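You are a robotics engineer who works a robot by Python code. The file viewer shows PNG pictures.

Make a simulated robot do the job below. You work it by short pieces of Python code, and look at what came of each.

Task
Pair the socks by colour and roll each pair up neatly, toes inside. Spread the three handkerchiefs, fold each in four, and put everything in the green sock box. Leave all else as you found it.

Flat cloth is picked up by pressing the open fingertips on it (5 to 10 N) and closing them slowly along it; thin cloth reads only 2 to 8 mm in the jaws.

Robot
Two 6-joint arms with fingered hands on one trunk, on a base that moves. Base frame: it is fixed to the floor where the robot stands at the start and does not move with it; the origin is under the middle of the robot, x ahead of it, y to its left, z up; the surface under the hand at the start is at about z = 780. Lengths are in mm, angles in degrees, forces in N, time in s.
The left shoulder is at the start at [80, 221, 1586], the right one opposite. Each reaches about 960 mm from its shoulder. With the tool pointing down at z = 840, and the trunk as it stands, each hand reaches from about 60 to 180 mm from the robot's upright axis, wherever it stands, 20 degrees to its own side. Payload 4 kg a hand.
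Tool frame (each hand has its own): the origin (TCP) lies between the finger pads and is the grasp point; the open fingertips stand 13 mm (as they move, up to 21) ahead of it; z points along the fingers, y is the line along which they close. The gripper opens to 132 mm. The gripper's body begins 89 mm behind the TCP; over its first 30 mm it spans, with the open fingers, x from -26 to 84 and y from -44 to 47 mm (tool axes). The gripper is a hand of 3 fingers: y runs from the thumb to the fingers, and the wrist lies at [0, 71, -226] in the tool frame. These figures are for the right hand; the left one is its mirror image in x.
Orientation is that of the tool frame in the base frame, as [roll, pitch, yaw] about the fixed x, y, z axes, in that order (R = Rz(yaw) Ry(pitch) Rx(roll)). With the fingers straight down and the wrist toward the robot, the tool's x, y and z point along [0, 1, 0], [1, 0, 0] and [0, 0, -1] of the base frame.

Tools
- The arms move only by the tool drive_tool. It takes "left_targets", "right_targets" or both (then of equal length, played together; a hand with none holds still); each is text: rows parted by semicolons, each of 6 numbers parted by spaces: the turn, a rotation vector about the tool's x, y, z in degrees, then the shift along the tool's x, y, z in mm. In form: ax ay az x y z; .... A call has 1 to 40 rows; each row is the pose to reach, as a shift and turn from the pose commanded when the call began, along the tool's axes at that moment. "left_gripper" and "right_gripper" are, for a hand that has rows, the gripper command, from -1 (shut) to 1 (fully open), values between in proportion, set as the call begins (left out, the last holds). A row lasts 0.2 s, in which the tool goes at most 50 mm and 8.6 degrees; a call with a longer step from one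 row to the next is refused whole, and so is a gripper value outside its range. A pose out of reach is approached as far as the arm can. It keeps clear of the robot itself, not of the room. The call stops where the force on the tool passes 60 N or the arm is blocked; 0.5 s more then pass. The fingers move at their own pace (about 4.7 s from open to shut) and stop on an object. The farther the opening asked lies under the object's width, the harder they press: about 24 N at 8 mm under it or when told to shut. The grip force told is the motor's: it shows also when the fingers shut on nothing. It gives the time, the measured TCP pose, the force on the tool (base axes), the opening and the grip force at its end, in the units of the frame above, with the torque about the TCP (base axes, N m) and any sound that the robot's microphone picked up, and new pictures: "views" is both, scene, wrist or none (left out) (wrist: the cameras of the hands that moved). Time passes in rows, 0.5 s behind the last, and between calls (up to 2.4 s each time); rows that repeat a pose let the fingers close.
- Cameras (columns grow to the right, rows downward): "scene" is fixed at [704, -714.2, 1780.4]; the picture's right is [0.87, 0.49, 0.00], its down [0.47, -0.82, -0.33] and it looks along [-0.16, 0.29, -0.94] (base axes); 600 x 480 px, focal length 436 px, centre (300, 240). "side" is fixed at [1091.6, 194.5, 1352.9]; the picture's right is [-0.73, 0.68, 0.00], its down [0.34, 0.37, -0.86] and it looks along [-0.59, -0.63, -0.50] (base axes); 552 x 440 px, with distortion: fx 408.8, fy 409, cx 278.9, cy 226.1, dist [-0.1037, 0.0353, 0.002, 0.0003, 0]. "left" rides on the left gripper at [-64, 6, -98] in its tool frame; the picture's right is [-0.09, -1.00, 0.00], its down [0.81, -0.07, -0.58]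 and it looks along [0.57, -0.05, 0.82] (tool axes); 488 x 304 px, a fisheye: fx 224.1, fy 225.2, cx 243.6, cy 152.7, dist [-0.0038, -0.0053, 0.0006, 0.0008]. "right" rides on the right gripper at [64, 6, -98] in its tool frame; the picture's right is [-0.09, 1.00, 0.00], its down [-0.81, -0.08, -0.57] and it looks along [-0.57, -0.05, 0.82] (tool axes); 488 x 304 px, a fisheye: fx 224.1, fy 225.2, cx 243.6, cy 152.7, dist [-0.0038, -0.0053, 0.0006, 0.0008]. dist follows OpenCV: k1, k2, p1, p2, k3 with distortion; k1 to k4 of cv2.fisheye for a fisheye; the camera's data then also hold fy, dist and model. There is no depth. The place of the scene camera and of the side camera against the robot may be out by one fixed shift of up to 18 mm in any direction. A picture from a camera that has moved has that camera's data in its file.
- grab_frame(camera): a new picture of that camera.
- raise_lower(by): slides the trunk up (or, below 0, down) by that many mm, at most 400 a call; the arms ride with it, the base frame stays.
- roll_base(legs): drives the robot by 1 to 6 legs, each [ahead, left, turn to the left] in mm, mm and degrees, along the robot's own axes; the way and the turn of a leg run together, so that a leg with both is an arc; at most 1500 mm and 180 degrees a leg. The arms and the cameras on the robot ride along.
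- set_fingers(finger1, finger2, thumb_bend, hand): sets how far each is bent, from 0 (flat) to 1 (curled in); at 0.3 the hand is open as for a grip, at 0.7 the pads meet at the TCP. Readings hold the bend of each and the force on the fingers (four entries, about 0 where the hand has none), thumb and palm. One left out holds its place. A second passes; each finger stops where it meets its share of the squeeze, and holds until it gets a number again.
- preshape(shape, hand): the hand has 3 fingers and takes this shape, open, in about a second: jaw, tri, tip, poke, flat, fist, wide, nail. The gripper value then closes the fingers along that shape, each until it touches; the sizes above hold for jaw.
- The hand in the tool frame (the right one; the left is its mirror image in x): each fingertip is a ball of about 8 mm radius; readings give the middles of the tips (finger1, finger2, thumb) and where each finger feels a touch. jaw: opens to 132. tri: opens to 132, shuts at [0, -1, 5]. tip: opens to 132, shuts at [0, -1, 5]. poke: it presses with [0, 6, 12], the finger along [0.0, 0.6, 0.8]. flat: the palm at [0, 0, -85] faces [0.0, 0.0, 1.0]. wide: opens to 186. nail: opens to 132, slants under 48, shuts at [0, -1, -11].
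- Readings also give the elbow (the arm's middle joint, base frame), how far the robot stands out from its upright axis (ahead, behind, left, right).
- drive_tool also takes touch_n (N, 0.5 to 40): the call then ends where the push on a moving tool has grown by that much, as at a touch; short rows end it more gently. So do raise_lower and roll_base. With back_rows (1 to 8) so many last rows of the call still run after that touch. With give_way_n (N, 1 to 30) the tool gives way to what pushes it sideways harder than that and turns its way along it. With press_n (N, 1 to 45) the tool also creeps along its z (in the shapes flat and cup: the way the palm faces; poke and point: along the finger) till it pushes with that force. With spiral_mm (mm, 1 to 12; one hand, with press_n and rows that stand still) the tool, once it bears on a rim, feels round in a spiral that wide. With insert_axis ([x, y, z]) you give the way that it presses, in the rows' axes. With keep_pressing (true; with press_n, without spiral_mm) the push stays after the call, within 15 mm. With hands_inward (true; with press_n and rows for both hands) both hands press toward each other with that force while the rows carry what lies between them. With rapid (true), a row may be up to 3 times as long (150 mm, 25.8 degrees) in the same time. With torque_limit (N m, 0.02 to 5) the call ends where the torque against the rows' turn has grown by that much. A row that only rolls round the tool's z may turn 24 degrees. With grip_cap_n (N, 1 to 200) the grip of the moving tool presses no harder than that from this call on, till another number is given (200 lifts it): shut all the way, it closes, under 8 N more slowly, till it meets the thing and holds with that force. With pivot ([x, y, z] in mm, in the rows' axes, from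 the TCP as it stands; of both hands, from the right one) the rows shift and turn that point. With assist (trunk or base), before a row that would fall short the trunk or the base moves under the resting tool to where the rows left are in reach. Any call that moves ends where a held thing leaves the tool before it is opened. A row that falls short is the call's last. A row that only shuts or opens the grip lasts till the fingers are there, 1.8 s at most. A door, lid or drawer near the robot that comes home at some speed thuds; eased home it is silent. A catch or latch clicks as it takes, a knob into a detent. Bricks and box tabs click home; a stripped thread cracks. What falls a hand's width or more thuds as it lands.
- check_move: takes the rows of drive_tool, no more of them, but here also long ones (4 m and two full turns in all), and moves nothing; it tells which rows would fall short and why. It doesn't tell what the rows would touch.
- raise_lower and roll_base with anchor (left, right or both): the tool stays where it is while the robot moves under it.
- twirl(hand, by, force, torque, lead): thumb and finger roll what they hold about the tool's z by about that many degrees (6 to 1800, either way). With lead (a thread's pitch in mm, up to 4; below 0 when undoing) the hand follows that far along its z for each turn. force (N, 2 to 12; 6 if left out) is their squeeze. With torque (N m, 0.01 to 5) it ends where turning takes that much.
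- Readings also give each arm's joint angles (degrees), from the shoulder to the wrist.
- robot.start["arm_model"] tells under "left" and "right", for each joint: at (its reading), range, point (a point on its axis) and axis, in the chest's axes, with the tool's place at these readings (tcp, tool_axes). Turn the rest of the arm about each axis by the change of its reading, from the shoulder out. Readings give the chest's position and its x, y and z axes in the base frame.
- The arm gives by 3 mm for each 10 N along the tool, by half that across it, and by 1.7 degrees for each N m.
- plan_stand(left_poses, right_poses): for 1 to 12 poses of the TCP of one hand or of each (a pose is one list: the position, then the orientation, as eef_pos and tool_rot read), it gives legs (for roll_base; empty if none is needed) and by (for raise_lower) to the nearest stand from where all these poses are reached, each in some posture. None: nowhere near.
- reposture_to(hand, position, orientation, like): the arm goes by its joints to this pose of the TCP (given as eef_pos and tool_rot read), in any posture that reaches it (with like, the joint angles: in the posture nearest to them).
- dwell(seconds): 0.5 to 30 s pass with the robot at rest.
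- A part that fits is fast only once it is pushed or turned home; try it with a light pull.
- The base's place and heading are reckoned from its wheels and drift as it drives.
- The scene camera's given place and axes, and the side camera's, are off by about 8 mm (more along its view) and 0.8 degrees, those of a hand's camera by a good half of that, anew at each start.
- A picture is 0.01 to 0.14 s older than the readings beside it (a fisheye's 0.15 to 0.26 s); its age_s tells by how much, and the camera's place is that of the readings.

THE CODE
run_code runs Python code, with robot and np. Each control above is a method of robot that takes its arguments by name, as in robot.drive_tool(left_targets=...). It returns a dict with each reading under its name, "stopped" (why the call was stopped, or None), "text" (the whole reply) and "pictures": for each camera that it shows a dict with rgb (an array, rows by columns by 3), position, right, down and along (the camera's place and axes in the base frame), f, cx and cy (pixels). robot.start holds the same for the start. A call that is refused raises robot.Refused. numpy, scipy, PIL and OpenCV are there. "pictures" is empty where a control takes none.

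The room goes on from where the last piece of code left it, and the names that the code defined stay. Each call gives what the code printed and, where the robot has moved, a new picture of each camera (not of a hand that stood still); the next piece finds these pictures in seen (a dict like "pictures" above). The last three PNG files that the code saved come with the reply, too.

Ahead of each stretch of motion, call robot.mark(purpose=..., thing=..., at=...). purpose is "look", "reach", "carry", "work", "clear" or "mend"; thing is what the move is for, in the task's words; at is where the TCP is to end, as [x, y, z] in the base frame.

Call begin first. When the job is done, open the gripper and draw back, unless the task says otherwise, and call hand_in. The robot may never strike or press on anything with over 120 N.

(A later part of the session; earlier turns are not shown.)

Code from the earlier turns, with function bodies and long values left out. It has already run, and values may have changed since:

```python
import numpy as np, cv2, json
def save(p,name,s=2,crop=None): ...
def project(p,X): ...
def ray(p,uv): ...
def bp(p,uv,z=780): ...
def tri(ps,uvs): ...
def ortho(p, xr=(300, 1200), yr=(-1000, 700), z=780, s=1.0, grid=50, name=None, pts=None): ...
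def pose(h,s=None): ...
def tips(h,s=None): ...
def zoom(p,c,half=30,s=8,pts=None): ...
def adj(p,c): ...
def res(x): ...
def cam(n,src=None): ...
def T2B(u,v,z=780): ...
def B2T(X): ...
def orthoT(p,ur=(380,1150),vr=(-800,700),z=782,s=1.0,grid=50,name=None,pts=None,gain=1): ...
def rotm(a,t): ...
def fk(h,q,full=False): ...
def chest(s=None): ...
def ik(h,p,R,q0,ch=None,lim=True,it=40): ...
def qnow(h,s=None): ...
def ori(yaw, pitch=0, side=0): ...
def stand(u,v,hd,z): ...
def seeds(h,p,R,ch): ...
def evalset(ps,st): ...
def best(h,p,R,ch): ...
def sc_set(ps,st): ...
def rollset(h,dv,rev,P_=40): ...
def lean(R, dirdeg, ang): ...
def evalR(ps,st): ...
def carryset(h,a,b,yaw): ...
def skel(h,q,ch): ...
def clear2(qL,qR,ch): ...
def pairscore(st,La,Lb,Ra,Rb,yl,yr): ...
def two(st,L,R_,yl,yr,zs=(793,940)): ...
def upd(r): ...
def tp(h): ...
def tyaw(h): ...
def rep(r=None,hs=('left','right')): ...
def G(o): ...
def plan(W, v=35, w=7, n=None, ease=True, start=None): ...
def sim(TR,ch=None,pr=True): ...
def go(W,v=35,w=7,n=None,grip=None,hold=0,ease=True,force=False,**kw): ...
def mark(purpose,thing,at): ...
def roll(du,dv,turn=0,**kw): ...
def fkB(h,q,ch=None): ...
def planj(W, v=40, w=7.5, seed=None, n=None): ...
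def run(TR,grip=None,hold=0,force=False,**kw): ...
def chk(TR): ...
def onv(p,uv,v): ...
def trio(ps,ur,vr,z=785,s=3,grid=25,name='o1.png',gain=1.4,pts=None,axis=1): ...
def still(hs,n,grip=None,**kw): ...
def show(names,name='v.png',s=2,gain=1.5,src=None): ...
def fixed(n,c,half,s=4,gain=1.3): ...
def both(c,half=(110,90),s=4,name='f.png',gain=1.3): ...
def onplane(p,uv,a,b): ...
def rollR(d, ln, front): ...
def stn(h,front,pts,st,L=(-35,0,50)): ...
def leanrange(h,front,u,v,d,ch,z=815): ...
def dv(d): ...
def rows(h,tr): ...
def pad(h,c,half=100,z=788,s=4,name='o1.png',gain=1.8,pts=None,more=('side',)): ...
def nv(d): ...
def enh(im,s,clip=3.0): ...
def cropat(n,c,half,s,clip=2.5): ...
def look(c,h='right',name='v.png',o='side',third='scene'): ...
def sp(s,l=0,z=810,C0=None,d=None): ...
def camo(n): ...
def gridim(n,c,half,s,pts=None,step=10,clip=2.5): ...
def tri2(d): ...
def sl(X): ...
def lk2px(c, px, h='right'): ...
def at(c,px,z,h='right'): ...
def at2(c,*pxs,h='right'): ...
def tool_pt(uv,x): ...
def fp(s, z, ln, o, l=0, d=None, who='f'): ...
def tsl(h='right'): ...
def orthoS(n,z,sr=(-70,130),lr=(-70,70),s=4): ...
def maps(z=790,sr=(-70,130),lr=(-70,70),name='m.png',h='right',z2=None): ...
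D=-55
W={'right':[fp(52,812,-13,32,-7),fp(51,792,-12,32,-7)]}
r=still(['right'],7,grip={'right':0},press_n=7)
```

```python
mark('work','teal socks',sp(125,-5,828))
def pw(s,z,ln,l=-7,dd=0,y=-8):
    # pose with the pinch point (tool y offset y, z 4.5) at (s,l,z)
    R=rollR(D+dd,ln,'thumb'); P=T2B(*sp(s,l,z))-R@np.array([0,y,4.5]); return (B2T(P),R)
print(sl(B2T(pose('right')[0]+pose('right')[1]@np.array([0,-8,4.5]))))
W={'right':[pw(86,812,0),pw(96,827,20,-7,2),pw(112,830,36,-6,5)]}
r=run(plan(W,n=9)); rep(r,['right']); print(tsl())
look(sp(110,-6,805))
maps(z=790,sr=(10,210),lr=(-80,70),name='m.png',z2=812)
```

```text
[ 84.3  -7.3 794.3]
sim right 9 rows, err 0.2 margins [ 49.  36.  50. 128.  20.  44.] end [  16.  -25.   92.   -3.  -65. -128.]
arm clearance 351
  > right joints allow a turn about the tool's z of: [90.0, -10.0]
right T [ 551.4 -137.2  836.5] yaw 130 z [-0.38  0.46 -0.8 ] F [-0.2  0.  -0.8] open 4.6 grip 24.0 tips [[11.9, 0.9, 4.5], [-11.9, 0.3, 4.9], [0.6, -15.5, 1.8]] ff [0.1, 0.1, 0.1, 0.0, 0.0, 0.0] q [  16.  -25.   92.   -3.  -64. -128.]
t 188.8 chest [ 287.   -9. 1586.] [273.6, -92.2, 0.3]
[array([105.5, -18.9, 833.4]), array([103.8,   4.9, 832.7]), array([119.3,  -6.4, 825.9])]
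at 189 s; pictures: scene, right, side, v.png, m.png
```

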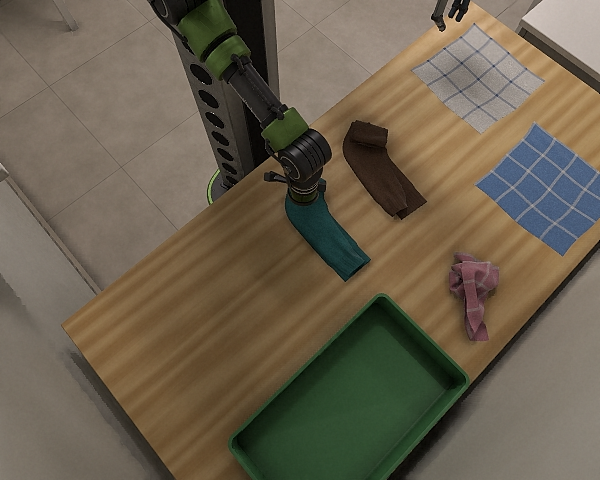

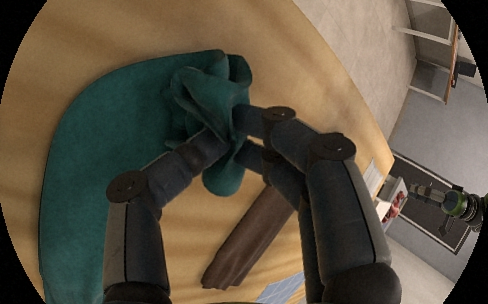

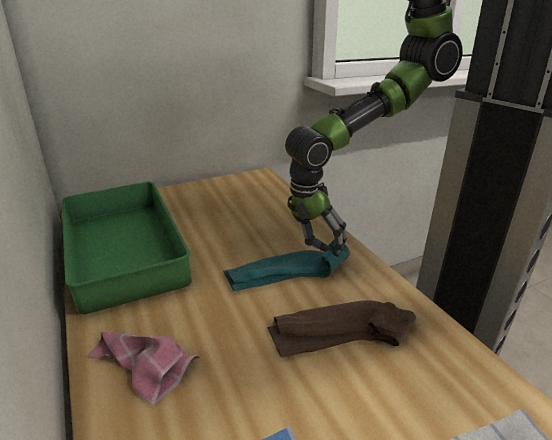

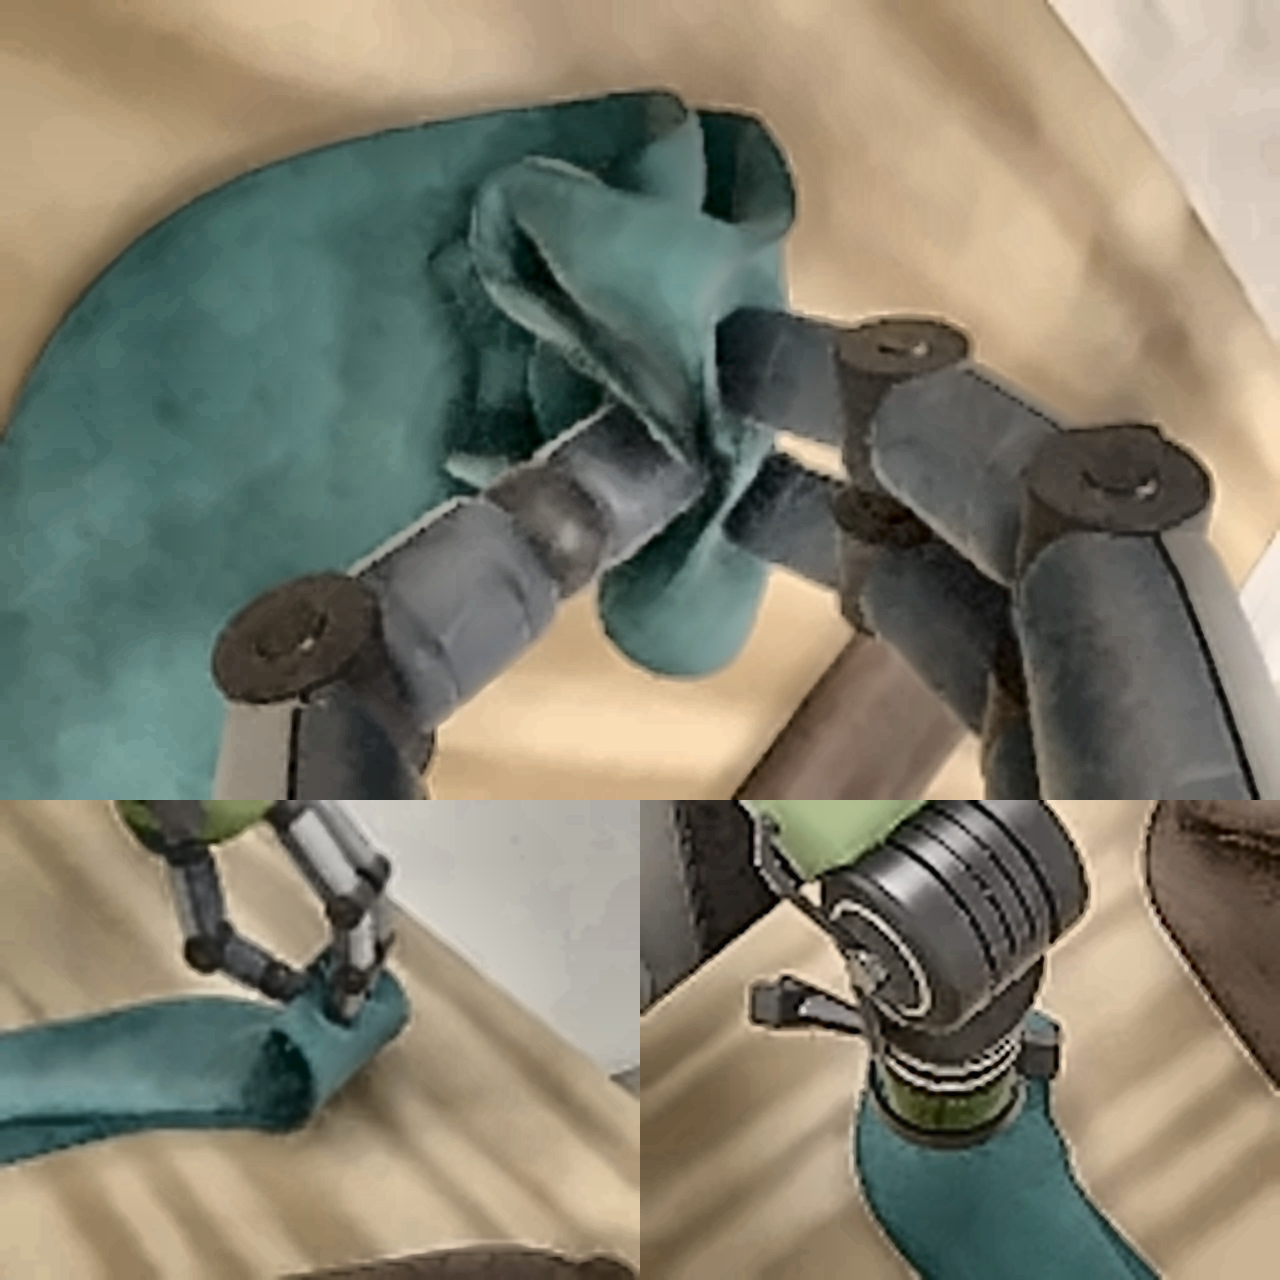

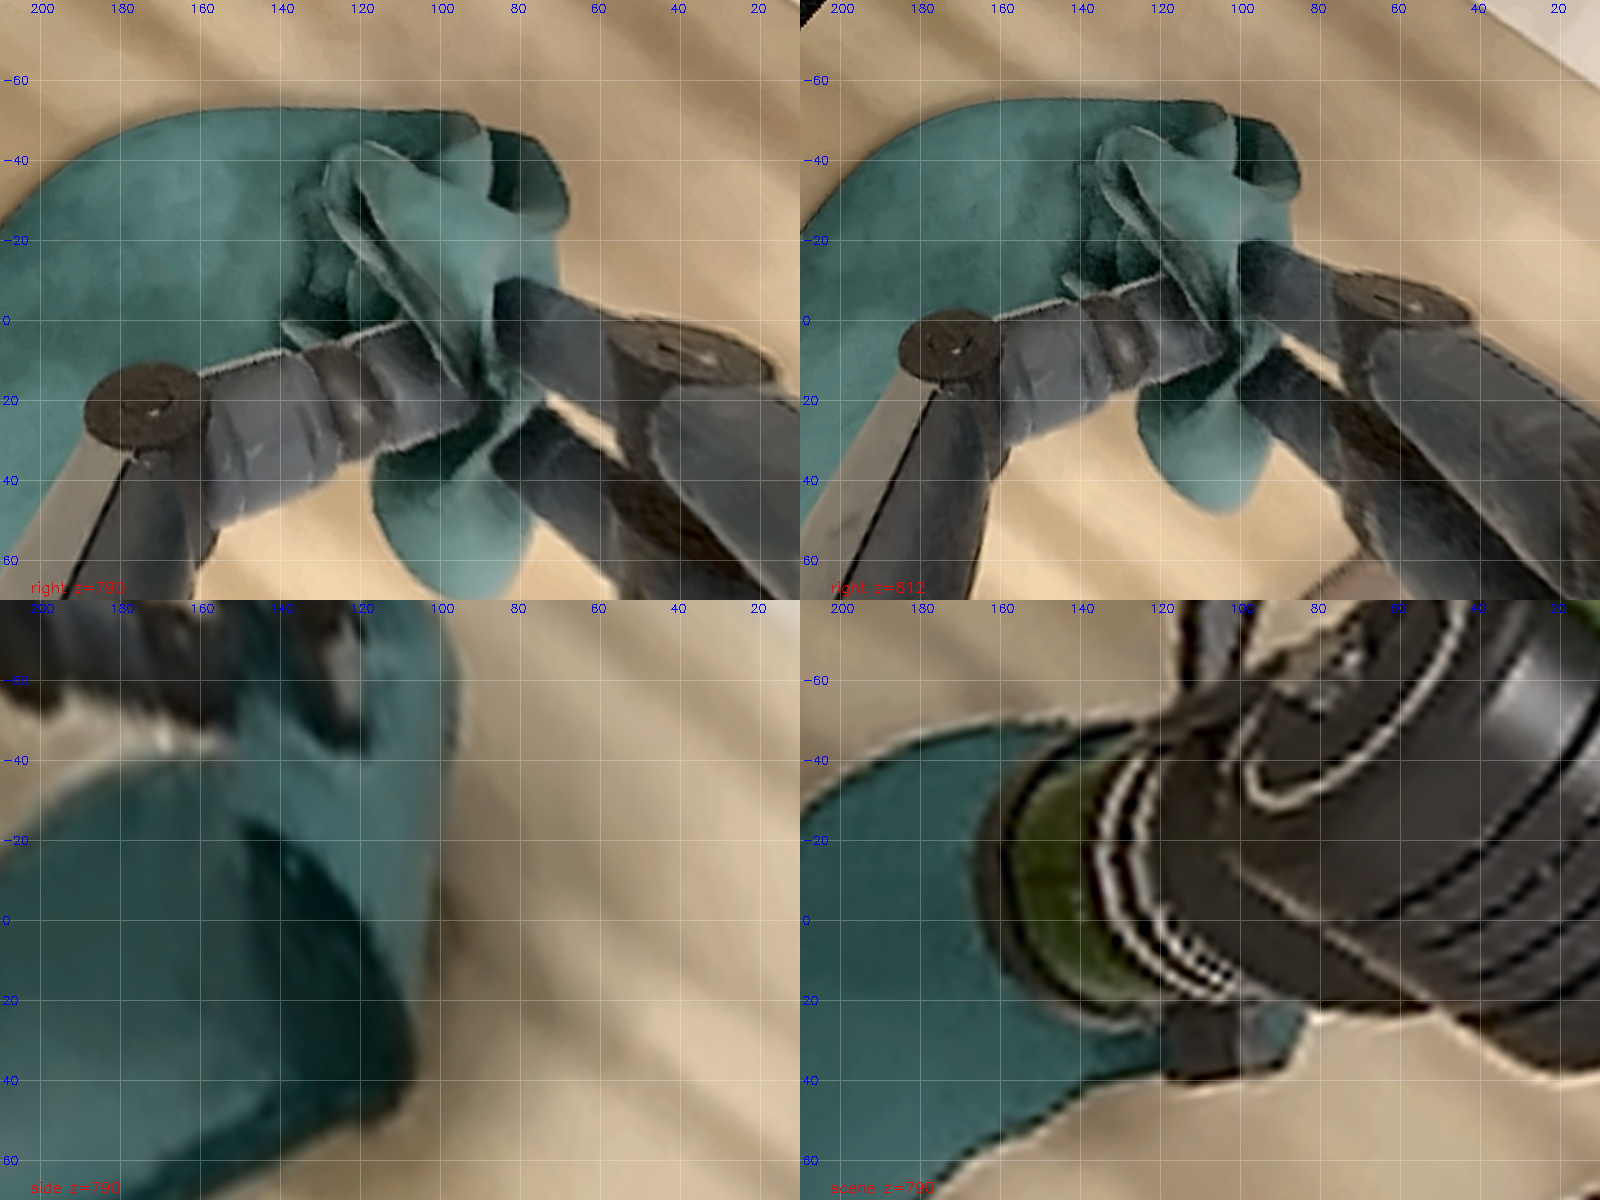

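```python
W={'right':[pw(132,831,46,-5,9),pw(148,824,50,-3,13)]}
r=run(plan(W,n=5)); rep(r,['right']); print(tsl())
look(sp(135,-4,805))
maps(z=790,sr=(40,240),lr=(-70,80),name='m.png',z2=812)
```

```text
sim right 5 rows, err 0.0 margins [ 78.  42.  56. 159.  41.  20.] end [  29.  -12.   77.    5.  -74. -152.]
arm clearance 369
  > right joints allow a turn about the tool's z of: [120.0, -10.0]
right T [ 576.7 -166.1  832.8] yaw 138 z [-0.57  0.51 -0.64] F [-0.3 -0.8 -0.4] open 4.6 grip 24.3 tips [[11.9, 0.9, 4.5], [-11.9, 0.3, 4.9], [0.6, -15.5, 1.8]] ff [0.0, 0.0, 0.0, 0.0, 0.0, 0.0] q [  29.  -12.   78.    5.  -74. -152.]
t 191.0 chest [ 288.   -9. 1586.] [273.5, -92.2, 0.3]
[array([144.8, -15.1, 830.6]), array([139.5,   8.1, 829.9]), array([154.6,  -1.2, 819.8])]
at 194 s; pictures: scene, right, side, v.png, m.png
```

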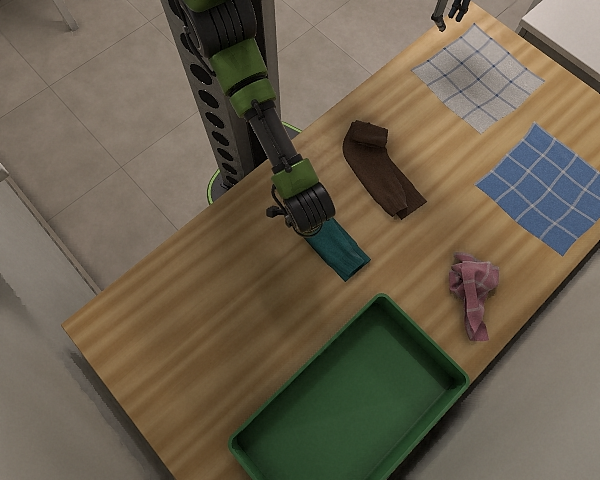

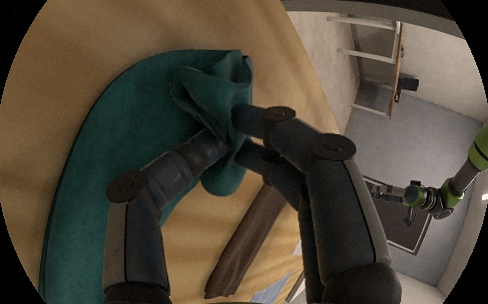

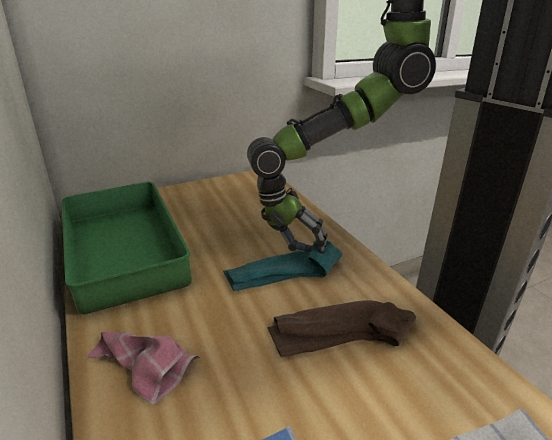

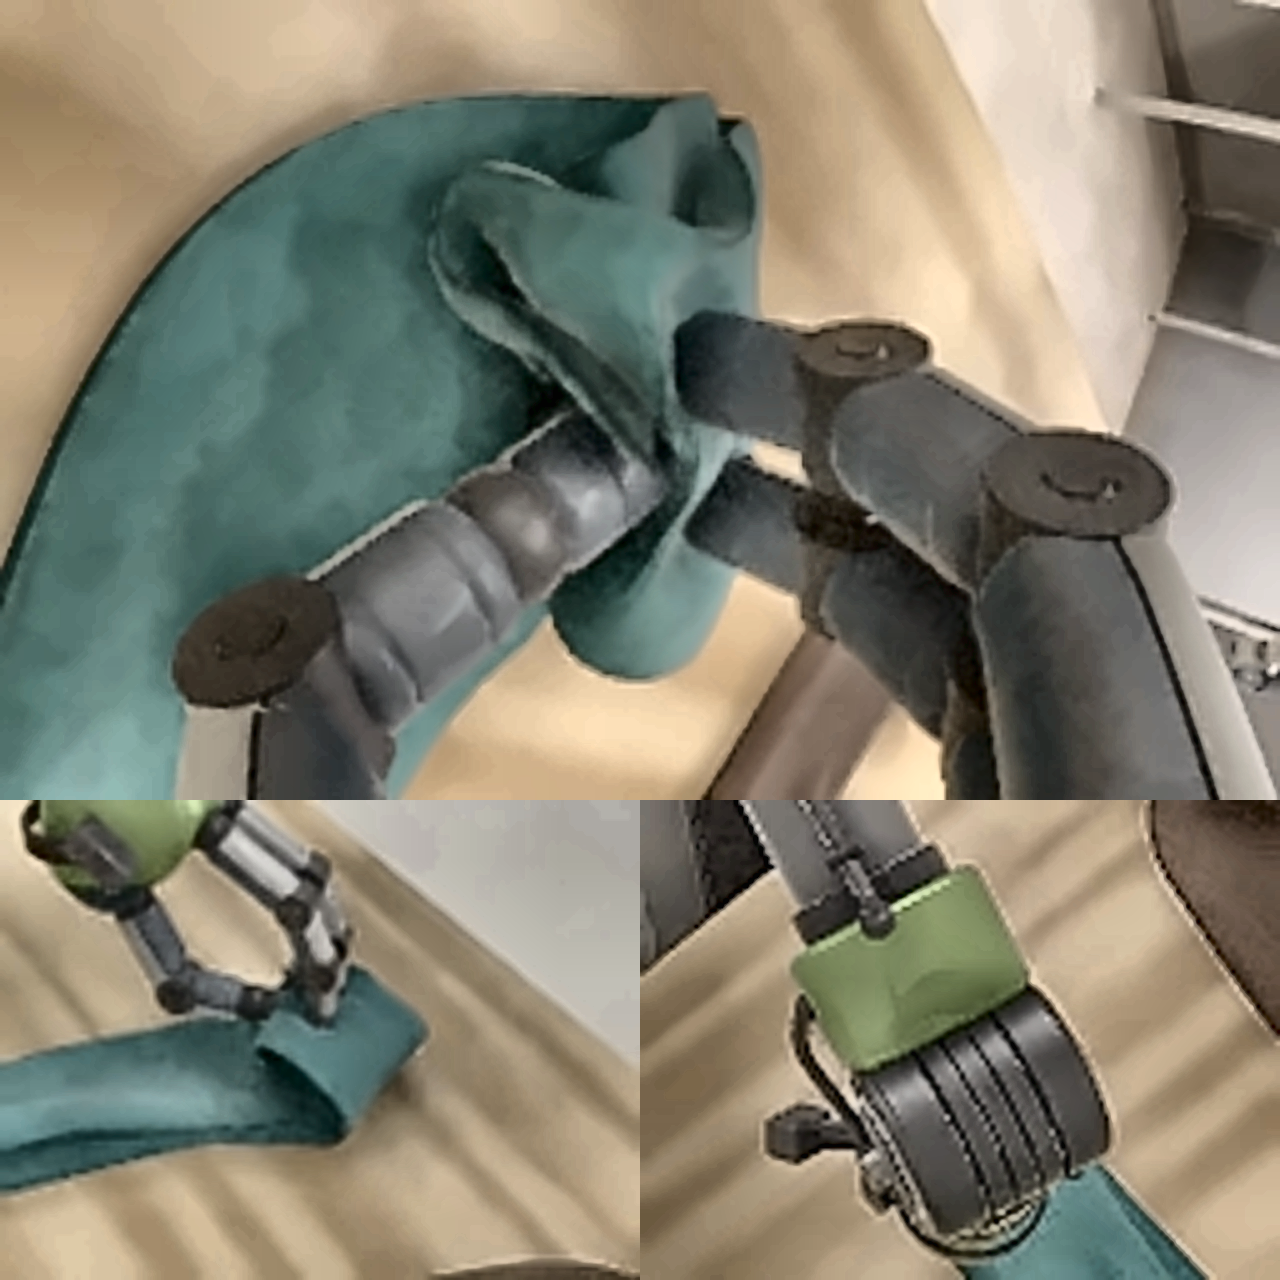

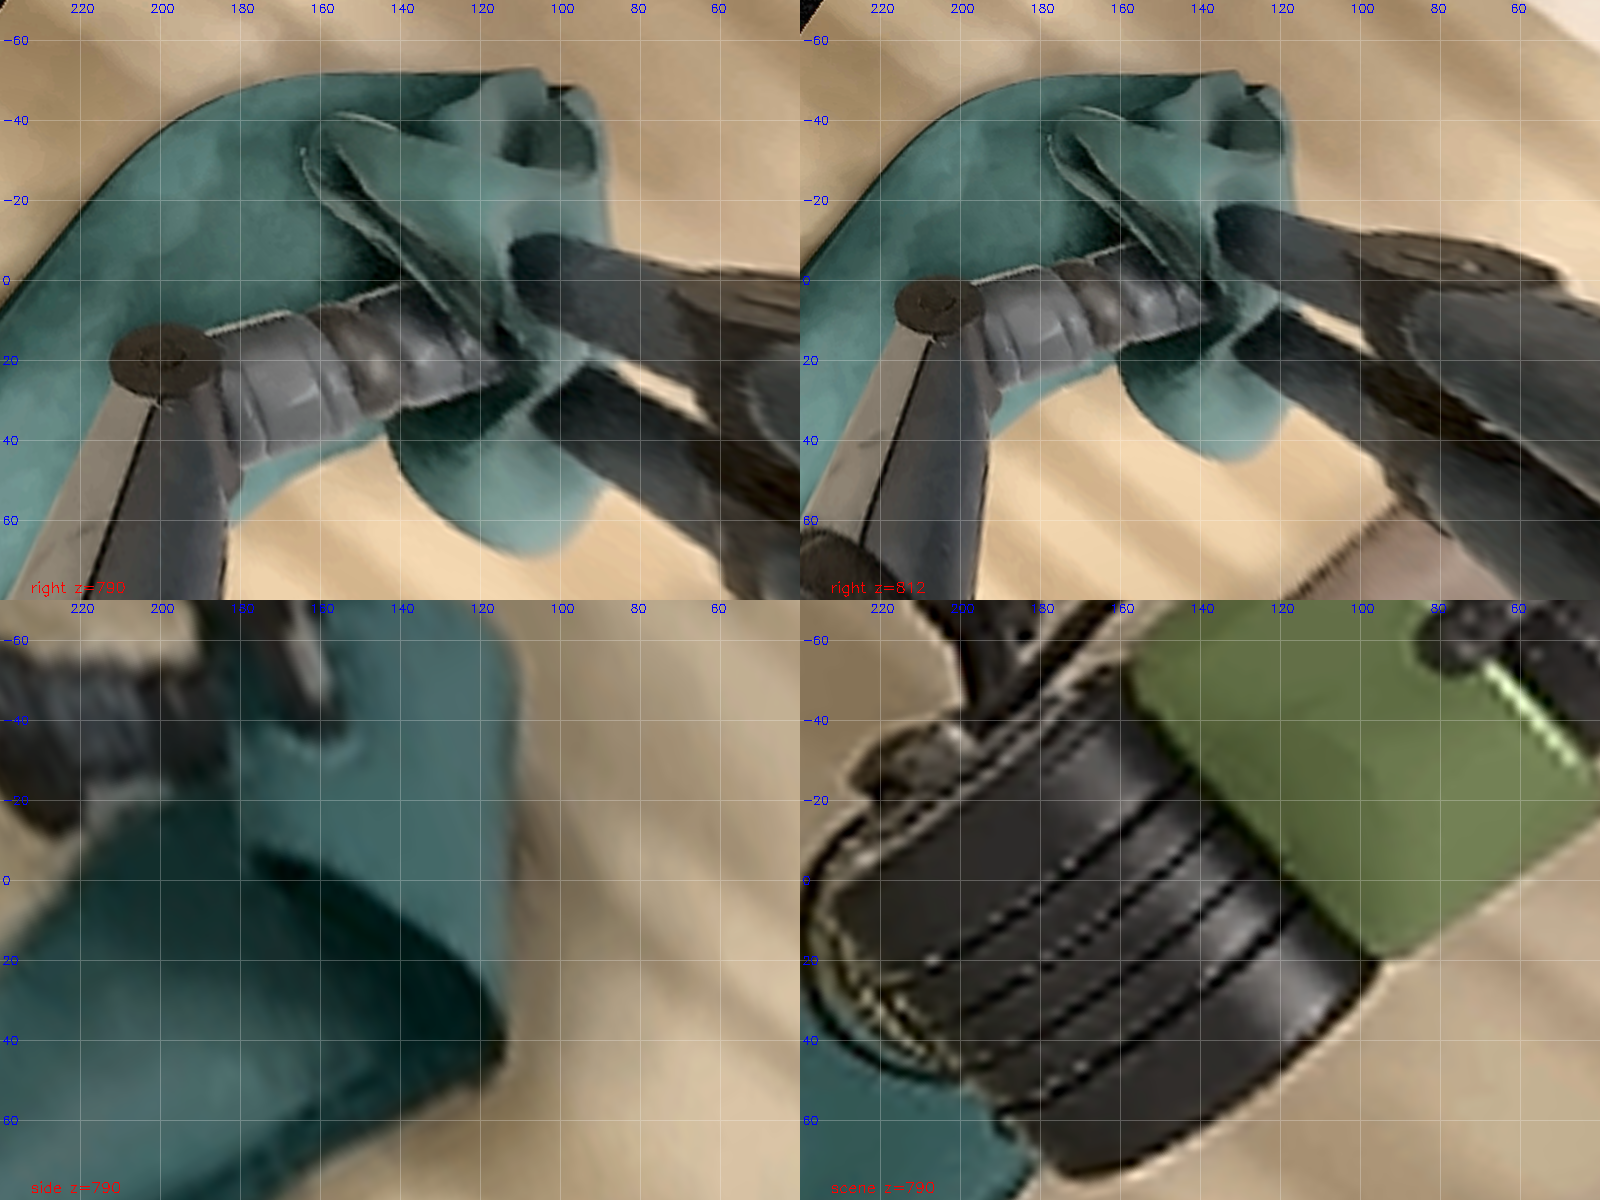

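```python
def fq(s,l,z,ln,o,dd=0,who='f'):
    # pose with the fingertips' middle (or thumb) at sock coords (s,l,z); rolling heading D+dd
    R=rollR(D+dd,ln,'thumb'); y=(o+16)/2*(1 if who=='f' else -1)
    P=T2B(*sp(s,l,z))-R@np.array([0,y,5 if who=='f' else 4]); return (B2T(P),R)
W={'right':[fq(143,-3,822,36,-15,13)]}
r=run(plan(W,n=2))
W={'right':[fq(143,-3,817,22,-2,14),fq(143,-3,812,4,16,15),fq(143,-3,809,-10,30,16)]}
r=run(plan(W,n=9),grip={'right':32}); rep(r,['right']); print(tsl())
look(sp(135,-4,805),name='v0.png')
mark('reach','teal socks',sp(125,-8,845))
W={'right':[fq(140,-4,828,-10,34,16),fq(120,-8,838,-12,40,16),fq(100,-12,836,-12,44,16)]}
r=run(plan(W,n=5),grip={'right':44}); rep(r,['right']); print(tsl())
look(sp(135,-4,805))
maps(z=790,sr=(40,240),lr=(-70,80),name='m.png',z2=812)
```

```text
sim right 2 rows, err 0.0 margins [ 81.  46.  61. 161.  46.  24.] end [  22.  -20.   86.   -3.  -64. -142.]
arm clearance 373
sim right 9 rows, err 0.1 margins [ 77.  36.  55. 108.  48.  32.] end [-30. -29.  87. -56. -67. -67.]
arm clearance 374
  > right joints allow a turn about the tool's z of: [200.0, -50.0]
right T [ 591.7 -177.7  818.4] yaw 141 z [ 0.14 -0.11 -0.98] F [-0.7 -0.2  1. ] open 31.7 grip 0.1 tips [[12.2, 22.9, 5.0], [-12.2, 25.4, 5.5], [0.2, -25.7, 3.7]] ff [0.0, 0.0, 0.0, 0.0, 0.0, 0.1] q [-31. -30.  88. -56. -68. -66.]
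t 197.5 chest [ 287.   -9. 1586.] [273.5, -92.2, 0.3]
[array([146.7, -14.6, 809.5]), array([137.6,   8.2, 808.6]), array([189.1,  10.1, 819.2])]
sim right 5 rows, err 0.3 margins [ 56.  35.  53. 109.  30. 103.] end [-51. -31.  93. -49. -85. -59.]
arm clearance 368
  > right joints allow a turn about the tool's z of: [270.0, -60.0]
right T [ 563.9 -151.7  847. ] yaw 141 z [ 0.16 -0.13 -0.98] F [0.3 0.3 0.7] open 43.9 grip 0.0 tips [[12.2, 30.2, 4.5], [-12.2, 30.0, 5.0], [0.2, -30.8, 4.2]] ff [0.0, 0.0, 0.0, 0.0, 0.0, 0.1] q [-52. -31.  93. -49. -86. -58.]
t 199.6 chest [ 287.   -9. 1586.] [273.6, -92.2, 0.3]
[array([102.8, -24.4, 836.3]), array([ 96.3,  -0.9, 835.8]), array([156.7,   3.6, 849.3])]
at 200 s; pictures: scene, right, side, v0.png, v.png, m.png
```

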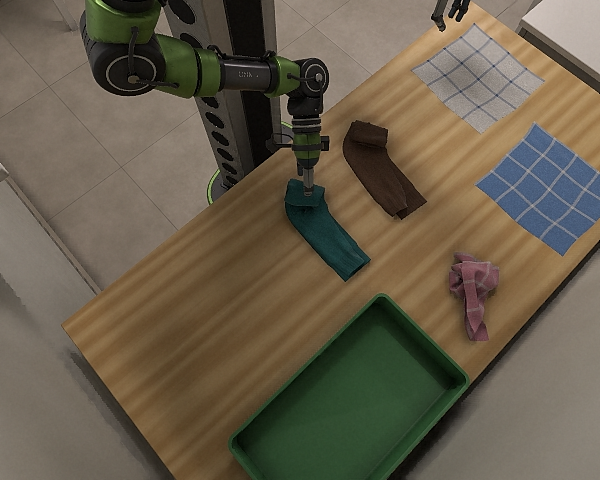

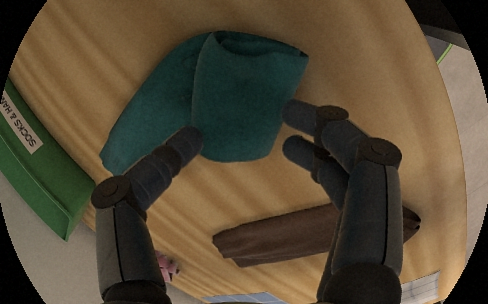

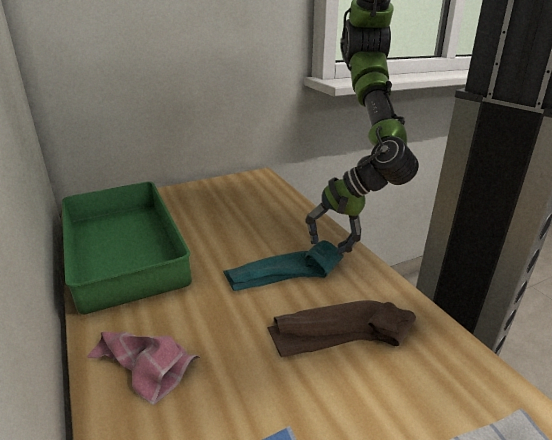

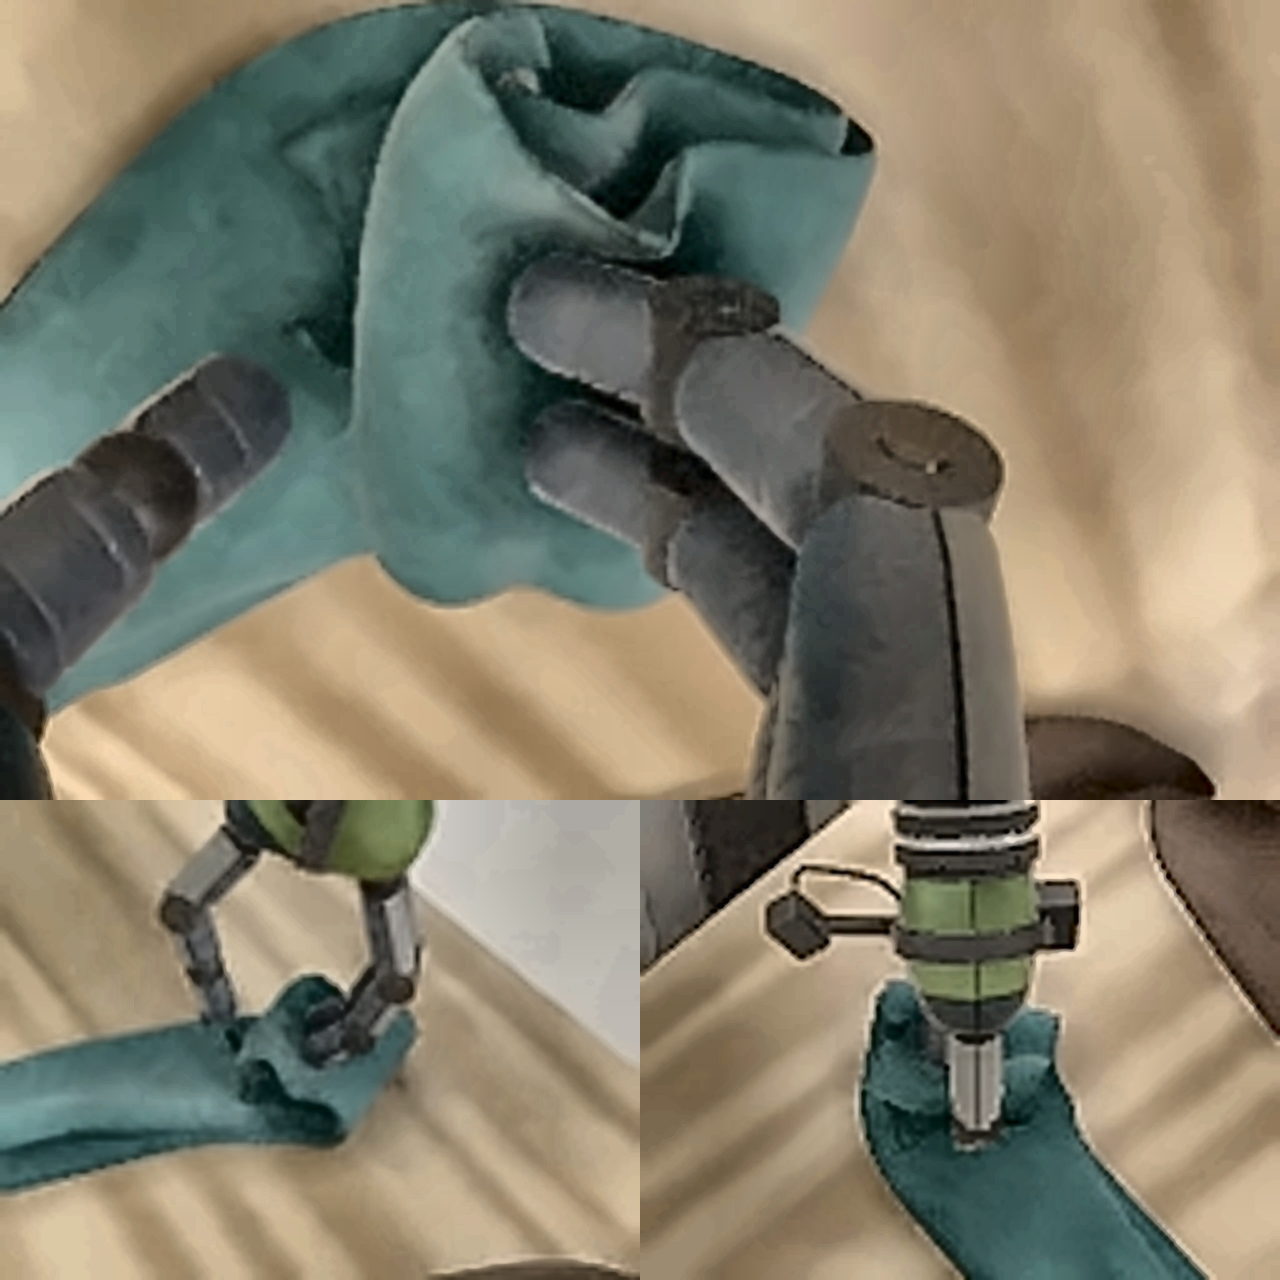

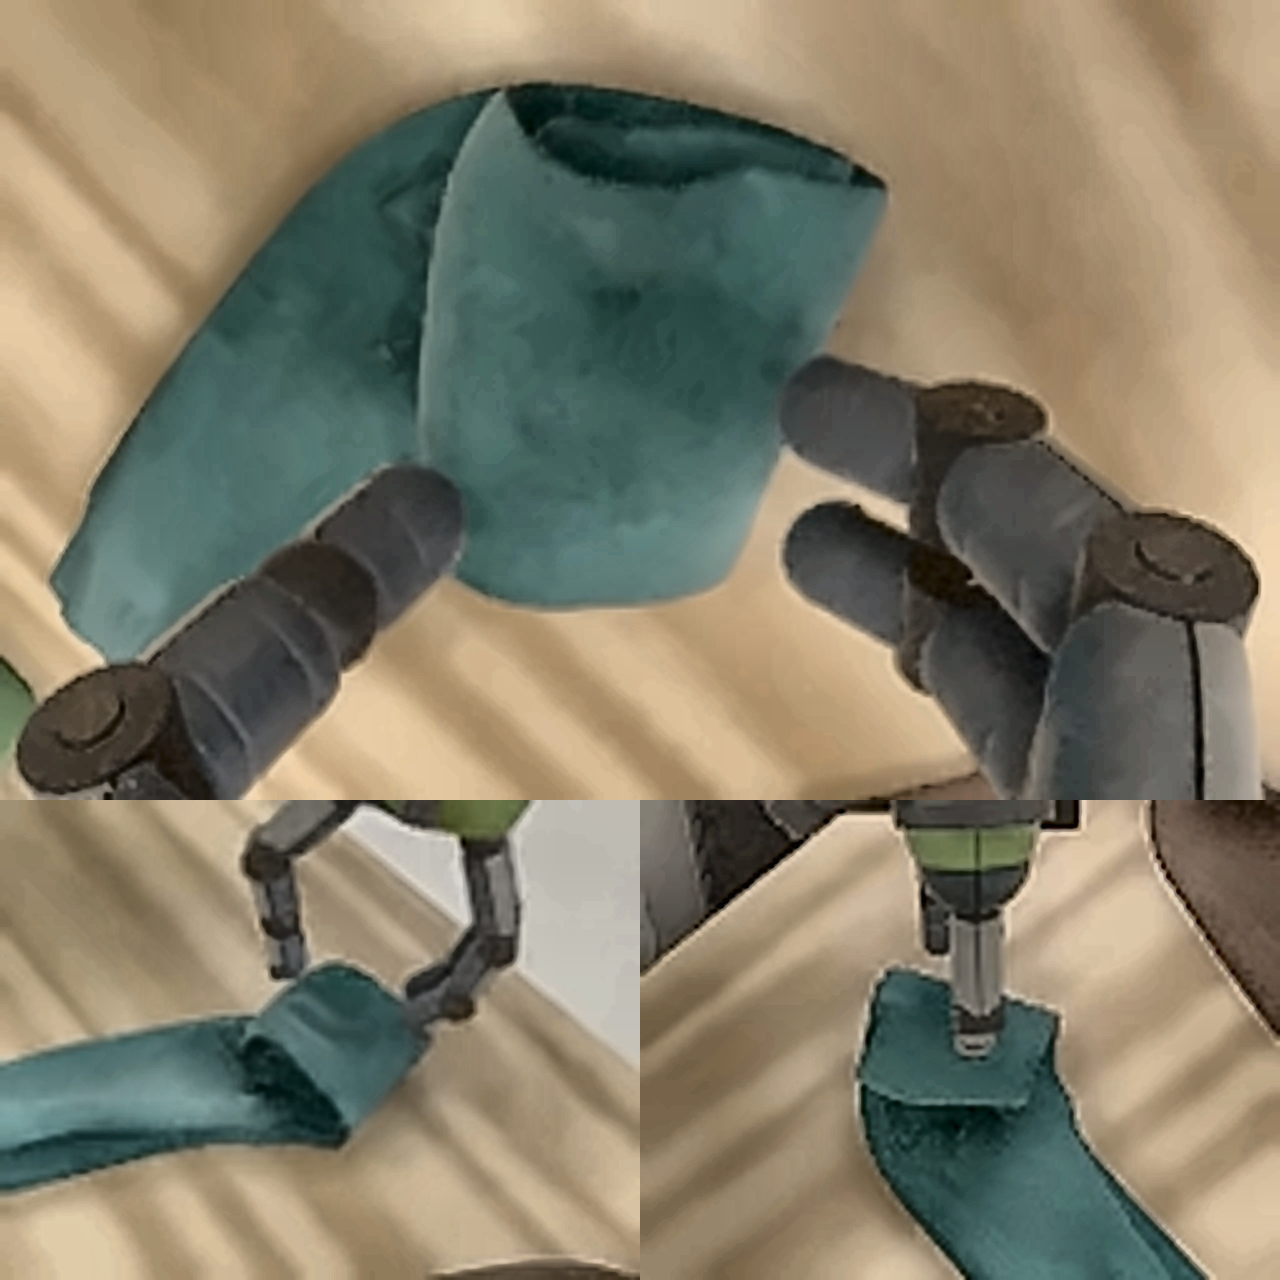

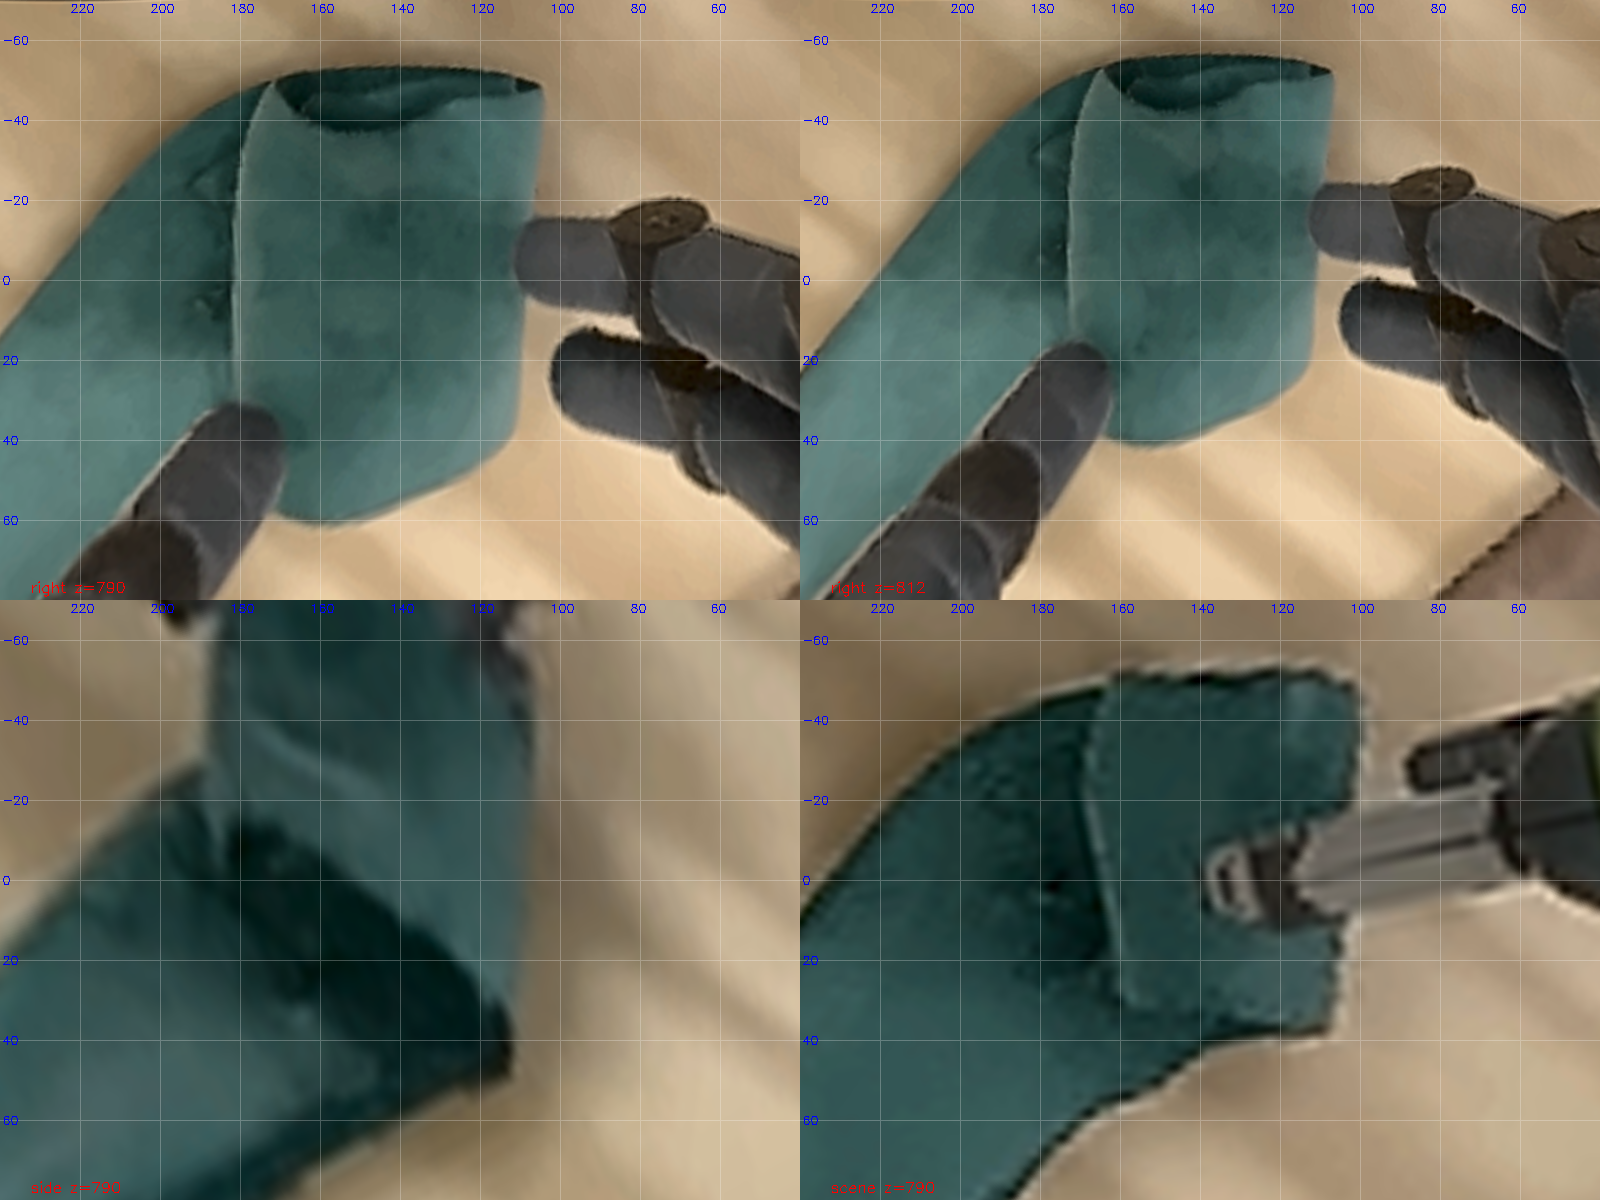

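```python
mark('mend','teal socks',sp(168,-8,812))
W={'right':[fq(118,-10,842,-6,38,8),fq(141,-8,838,3,34,2)]}
r=run(plan(W,n=4),grip={'right':34}); rep(r,['right']); print(tsl())
look(sp(165,-8,800))
maps(z=795,sr=(60,260),lr=(-70,80),name='m.png',z2=815)
```

```text
sim right 4 rows, err 0.2 margins [ 62.  34.  50. 115.  32.  88.] end [ -9. -31.  97. -41. -64. -84.]
arm clearance 375
  > right joints allow a turn about the tool's z of: [220.0, -40.0]
right T [ 585.2 -185.7  841.3] yaw 127 z [-0.03  0.04 -1.  ] F [-0.4 -0.2  0.7] open 32.7 grip 0.0 tips [[12.3, 24.4, 5.1], [-11.6, 25.3, 5.6], [0.5, -26.9, 3.7]] ff [0.0, 0.1, 0.1, 0.0, 0.0, 0.0] q [ -9. -31.  97. -41. -64. -83.]
t 201.0 chest [ 287.   -9. 1586.] [273.6, -92.2, 0.3]
[array([142.7, -19.8, 837.5]), array([141.1,   4. , 837.1]), array([193.6,  -6.4, 836.2])]
at 201 s; pictures: scene, right, side, v.png, m.png
```

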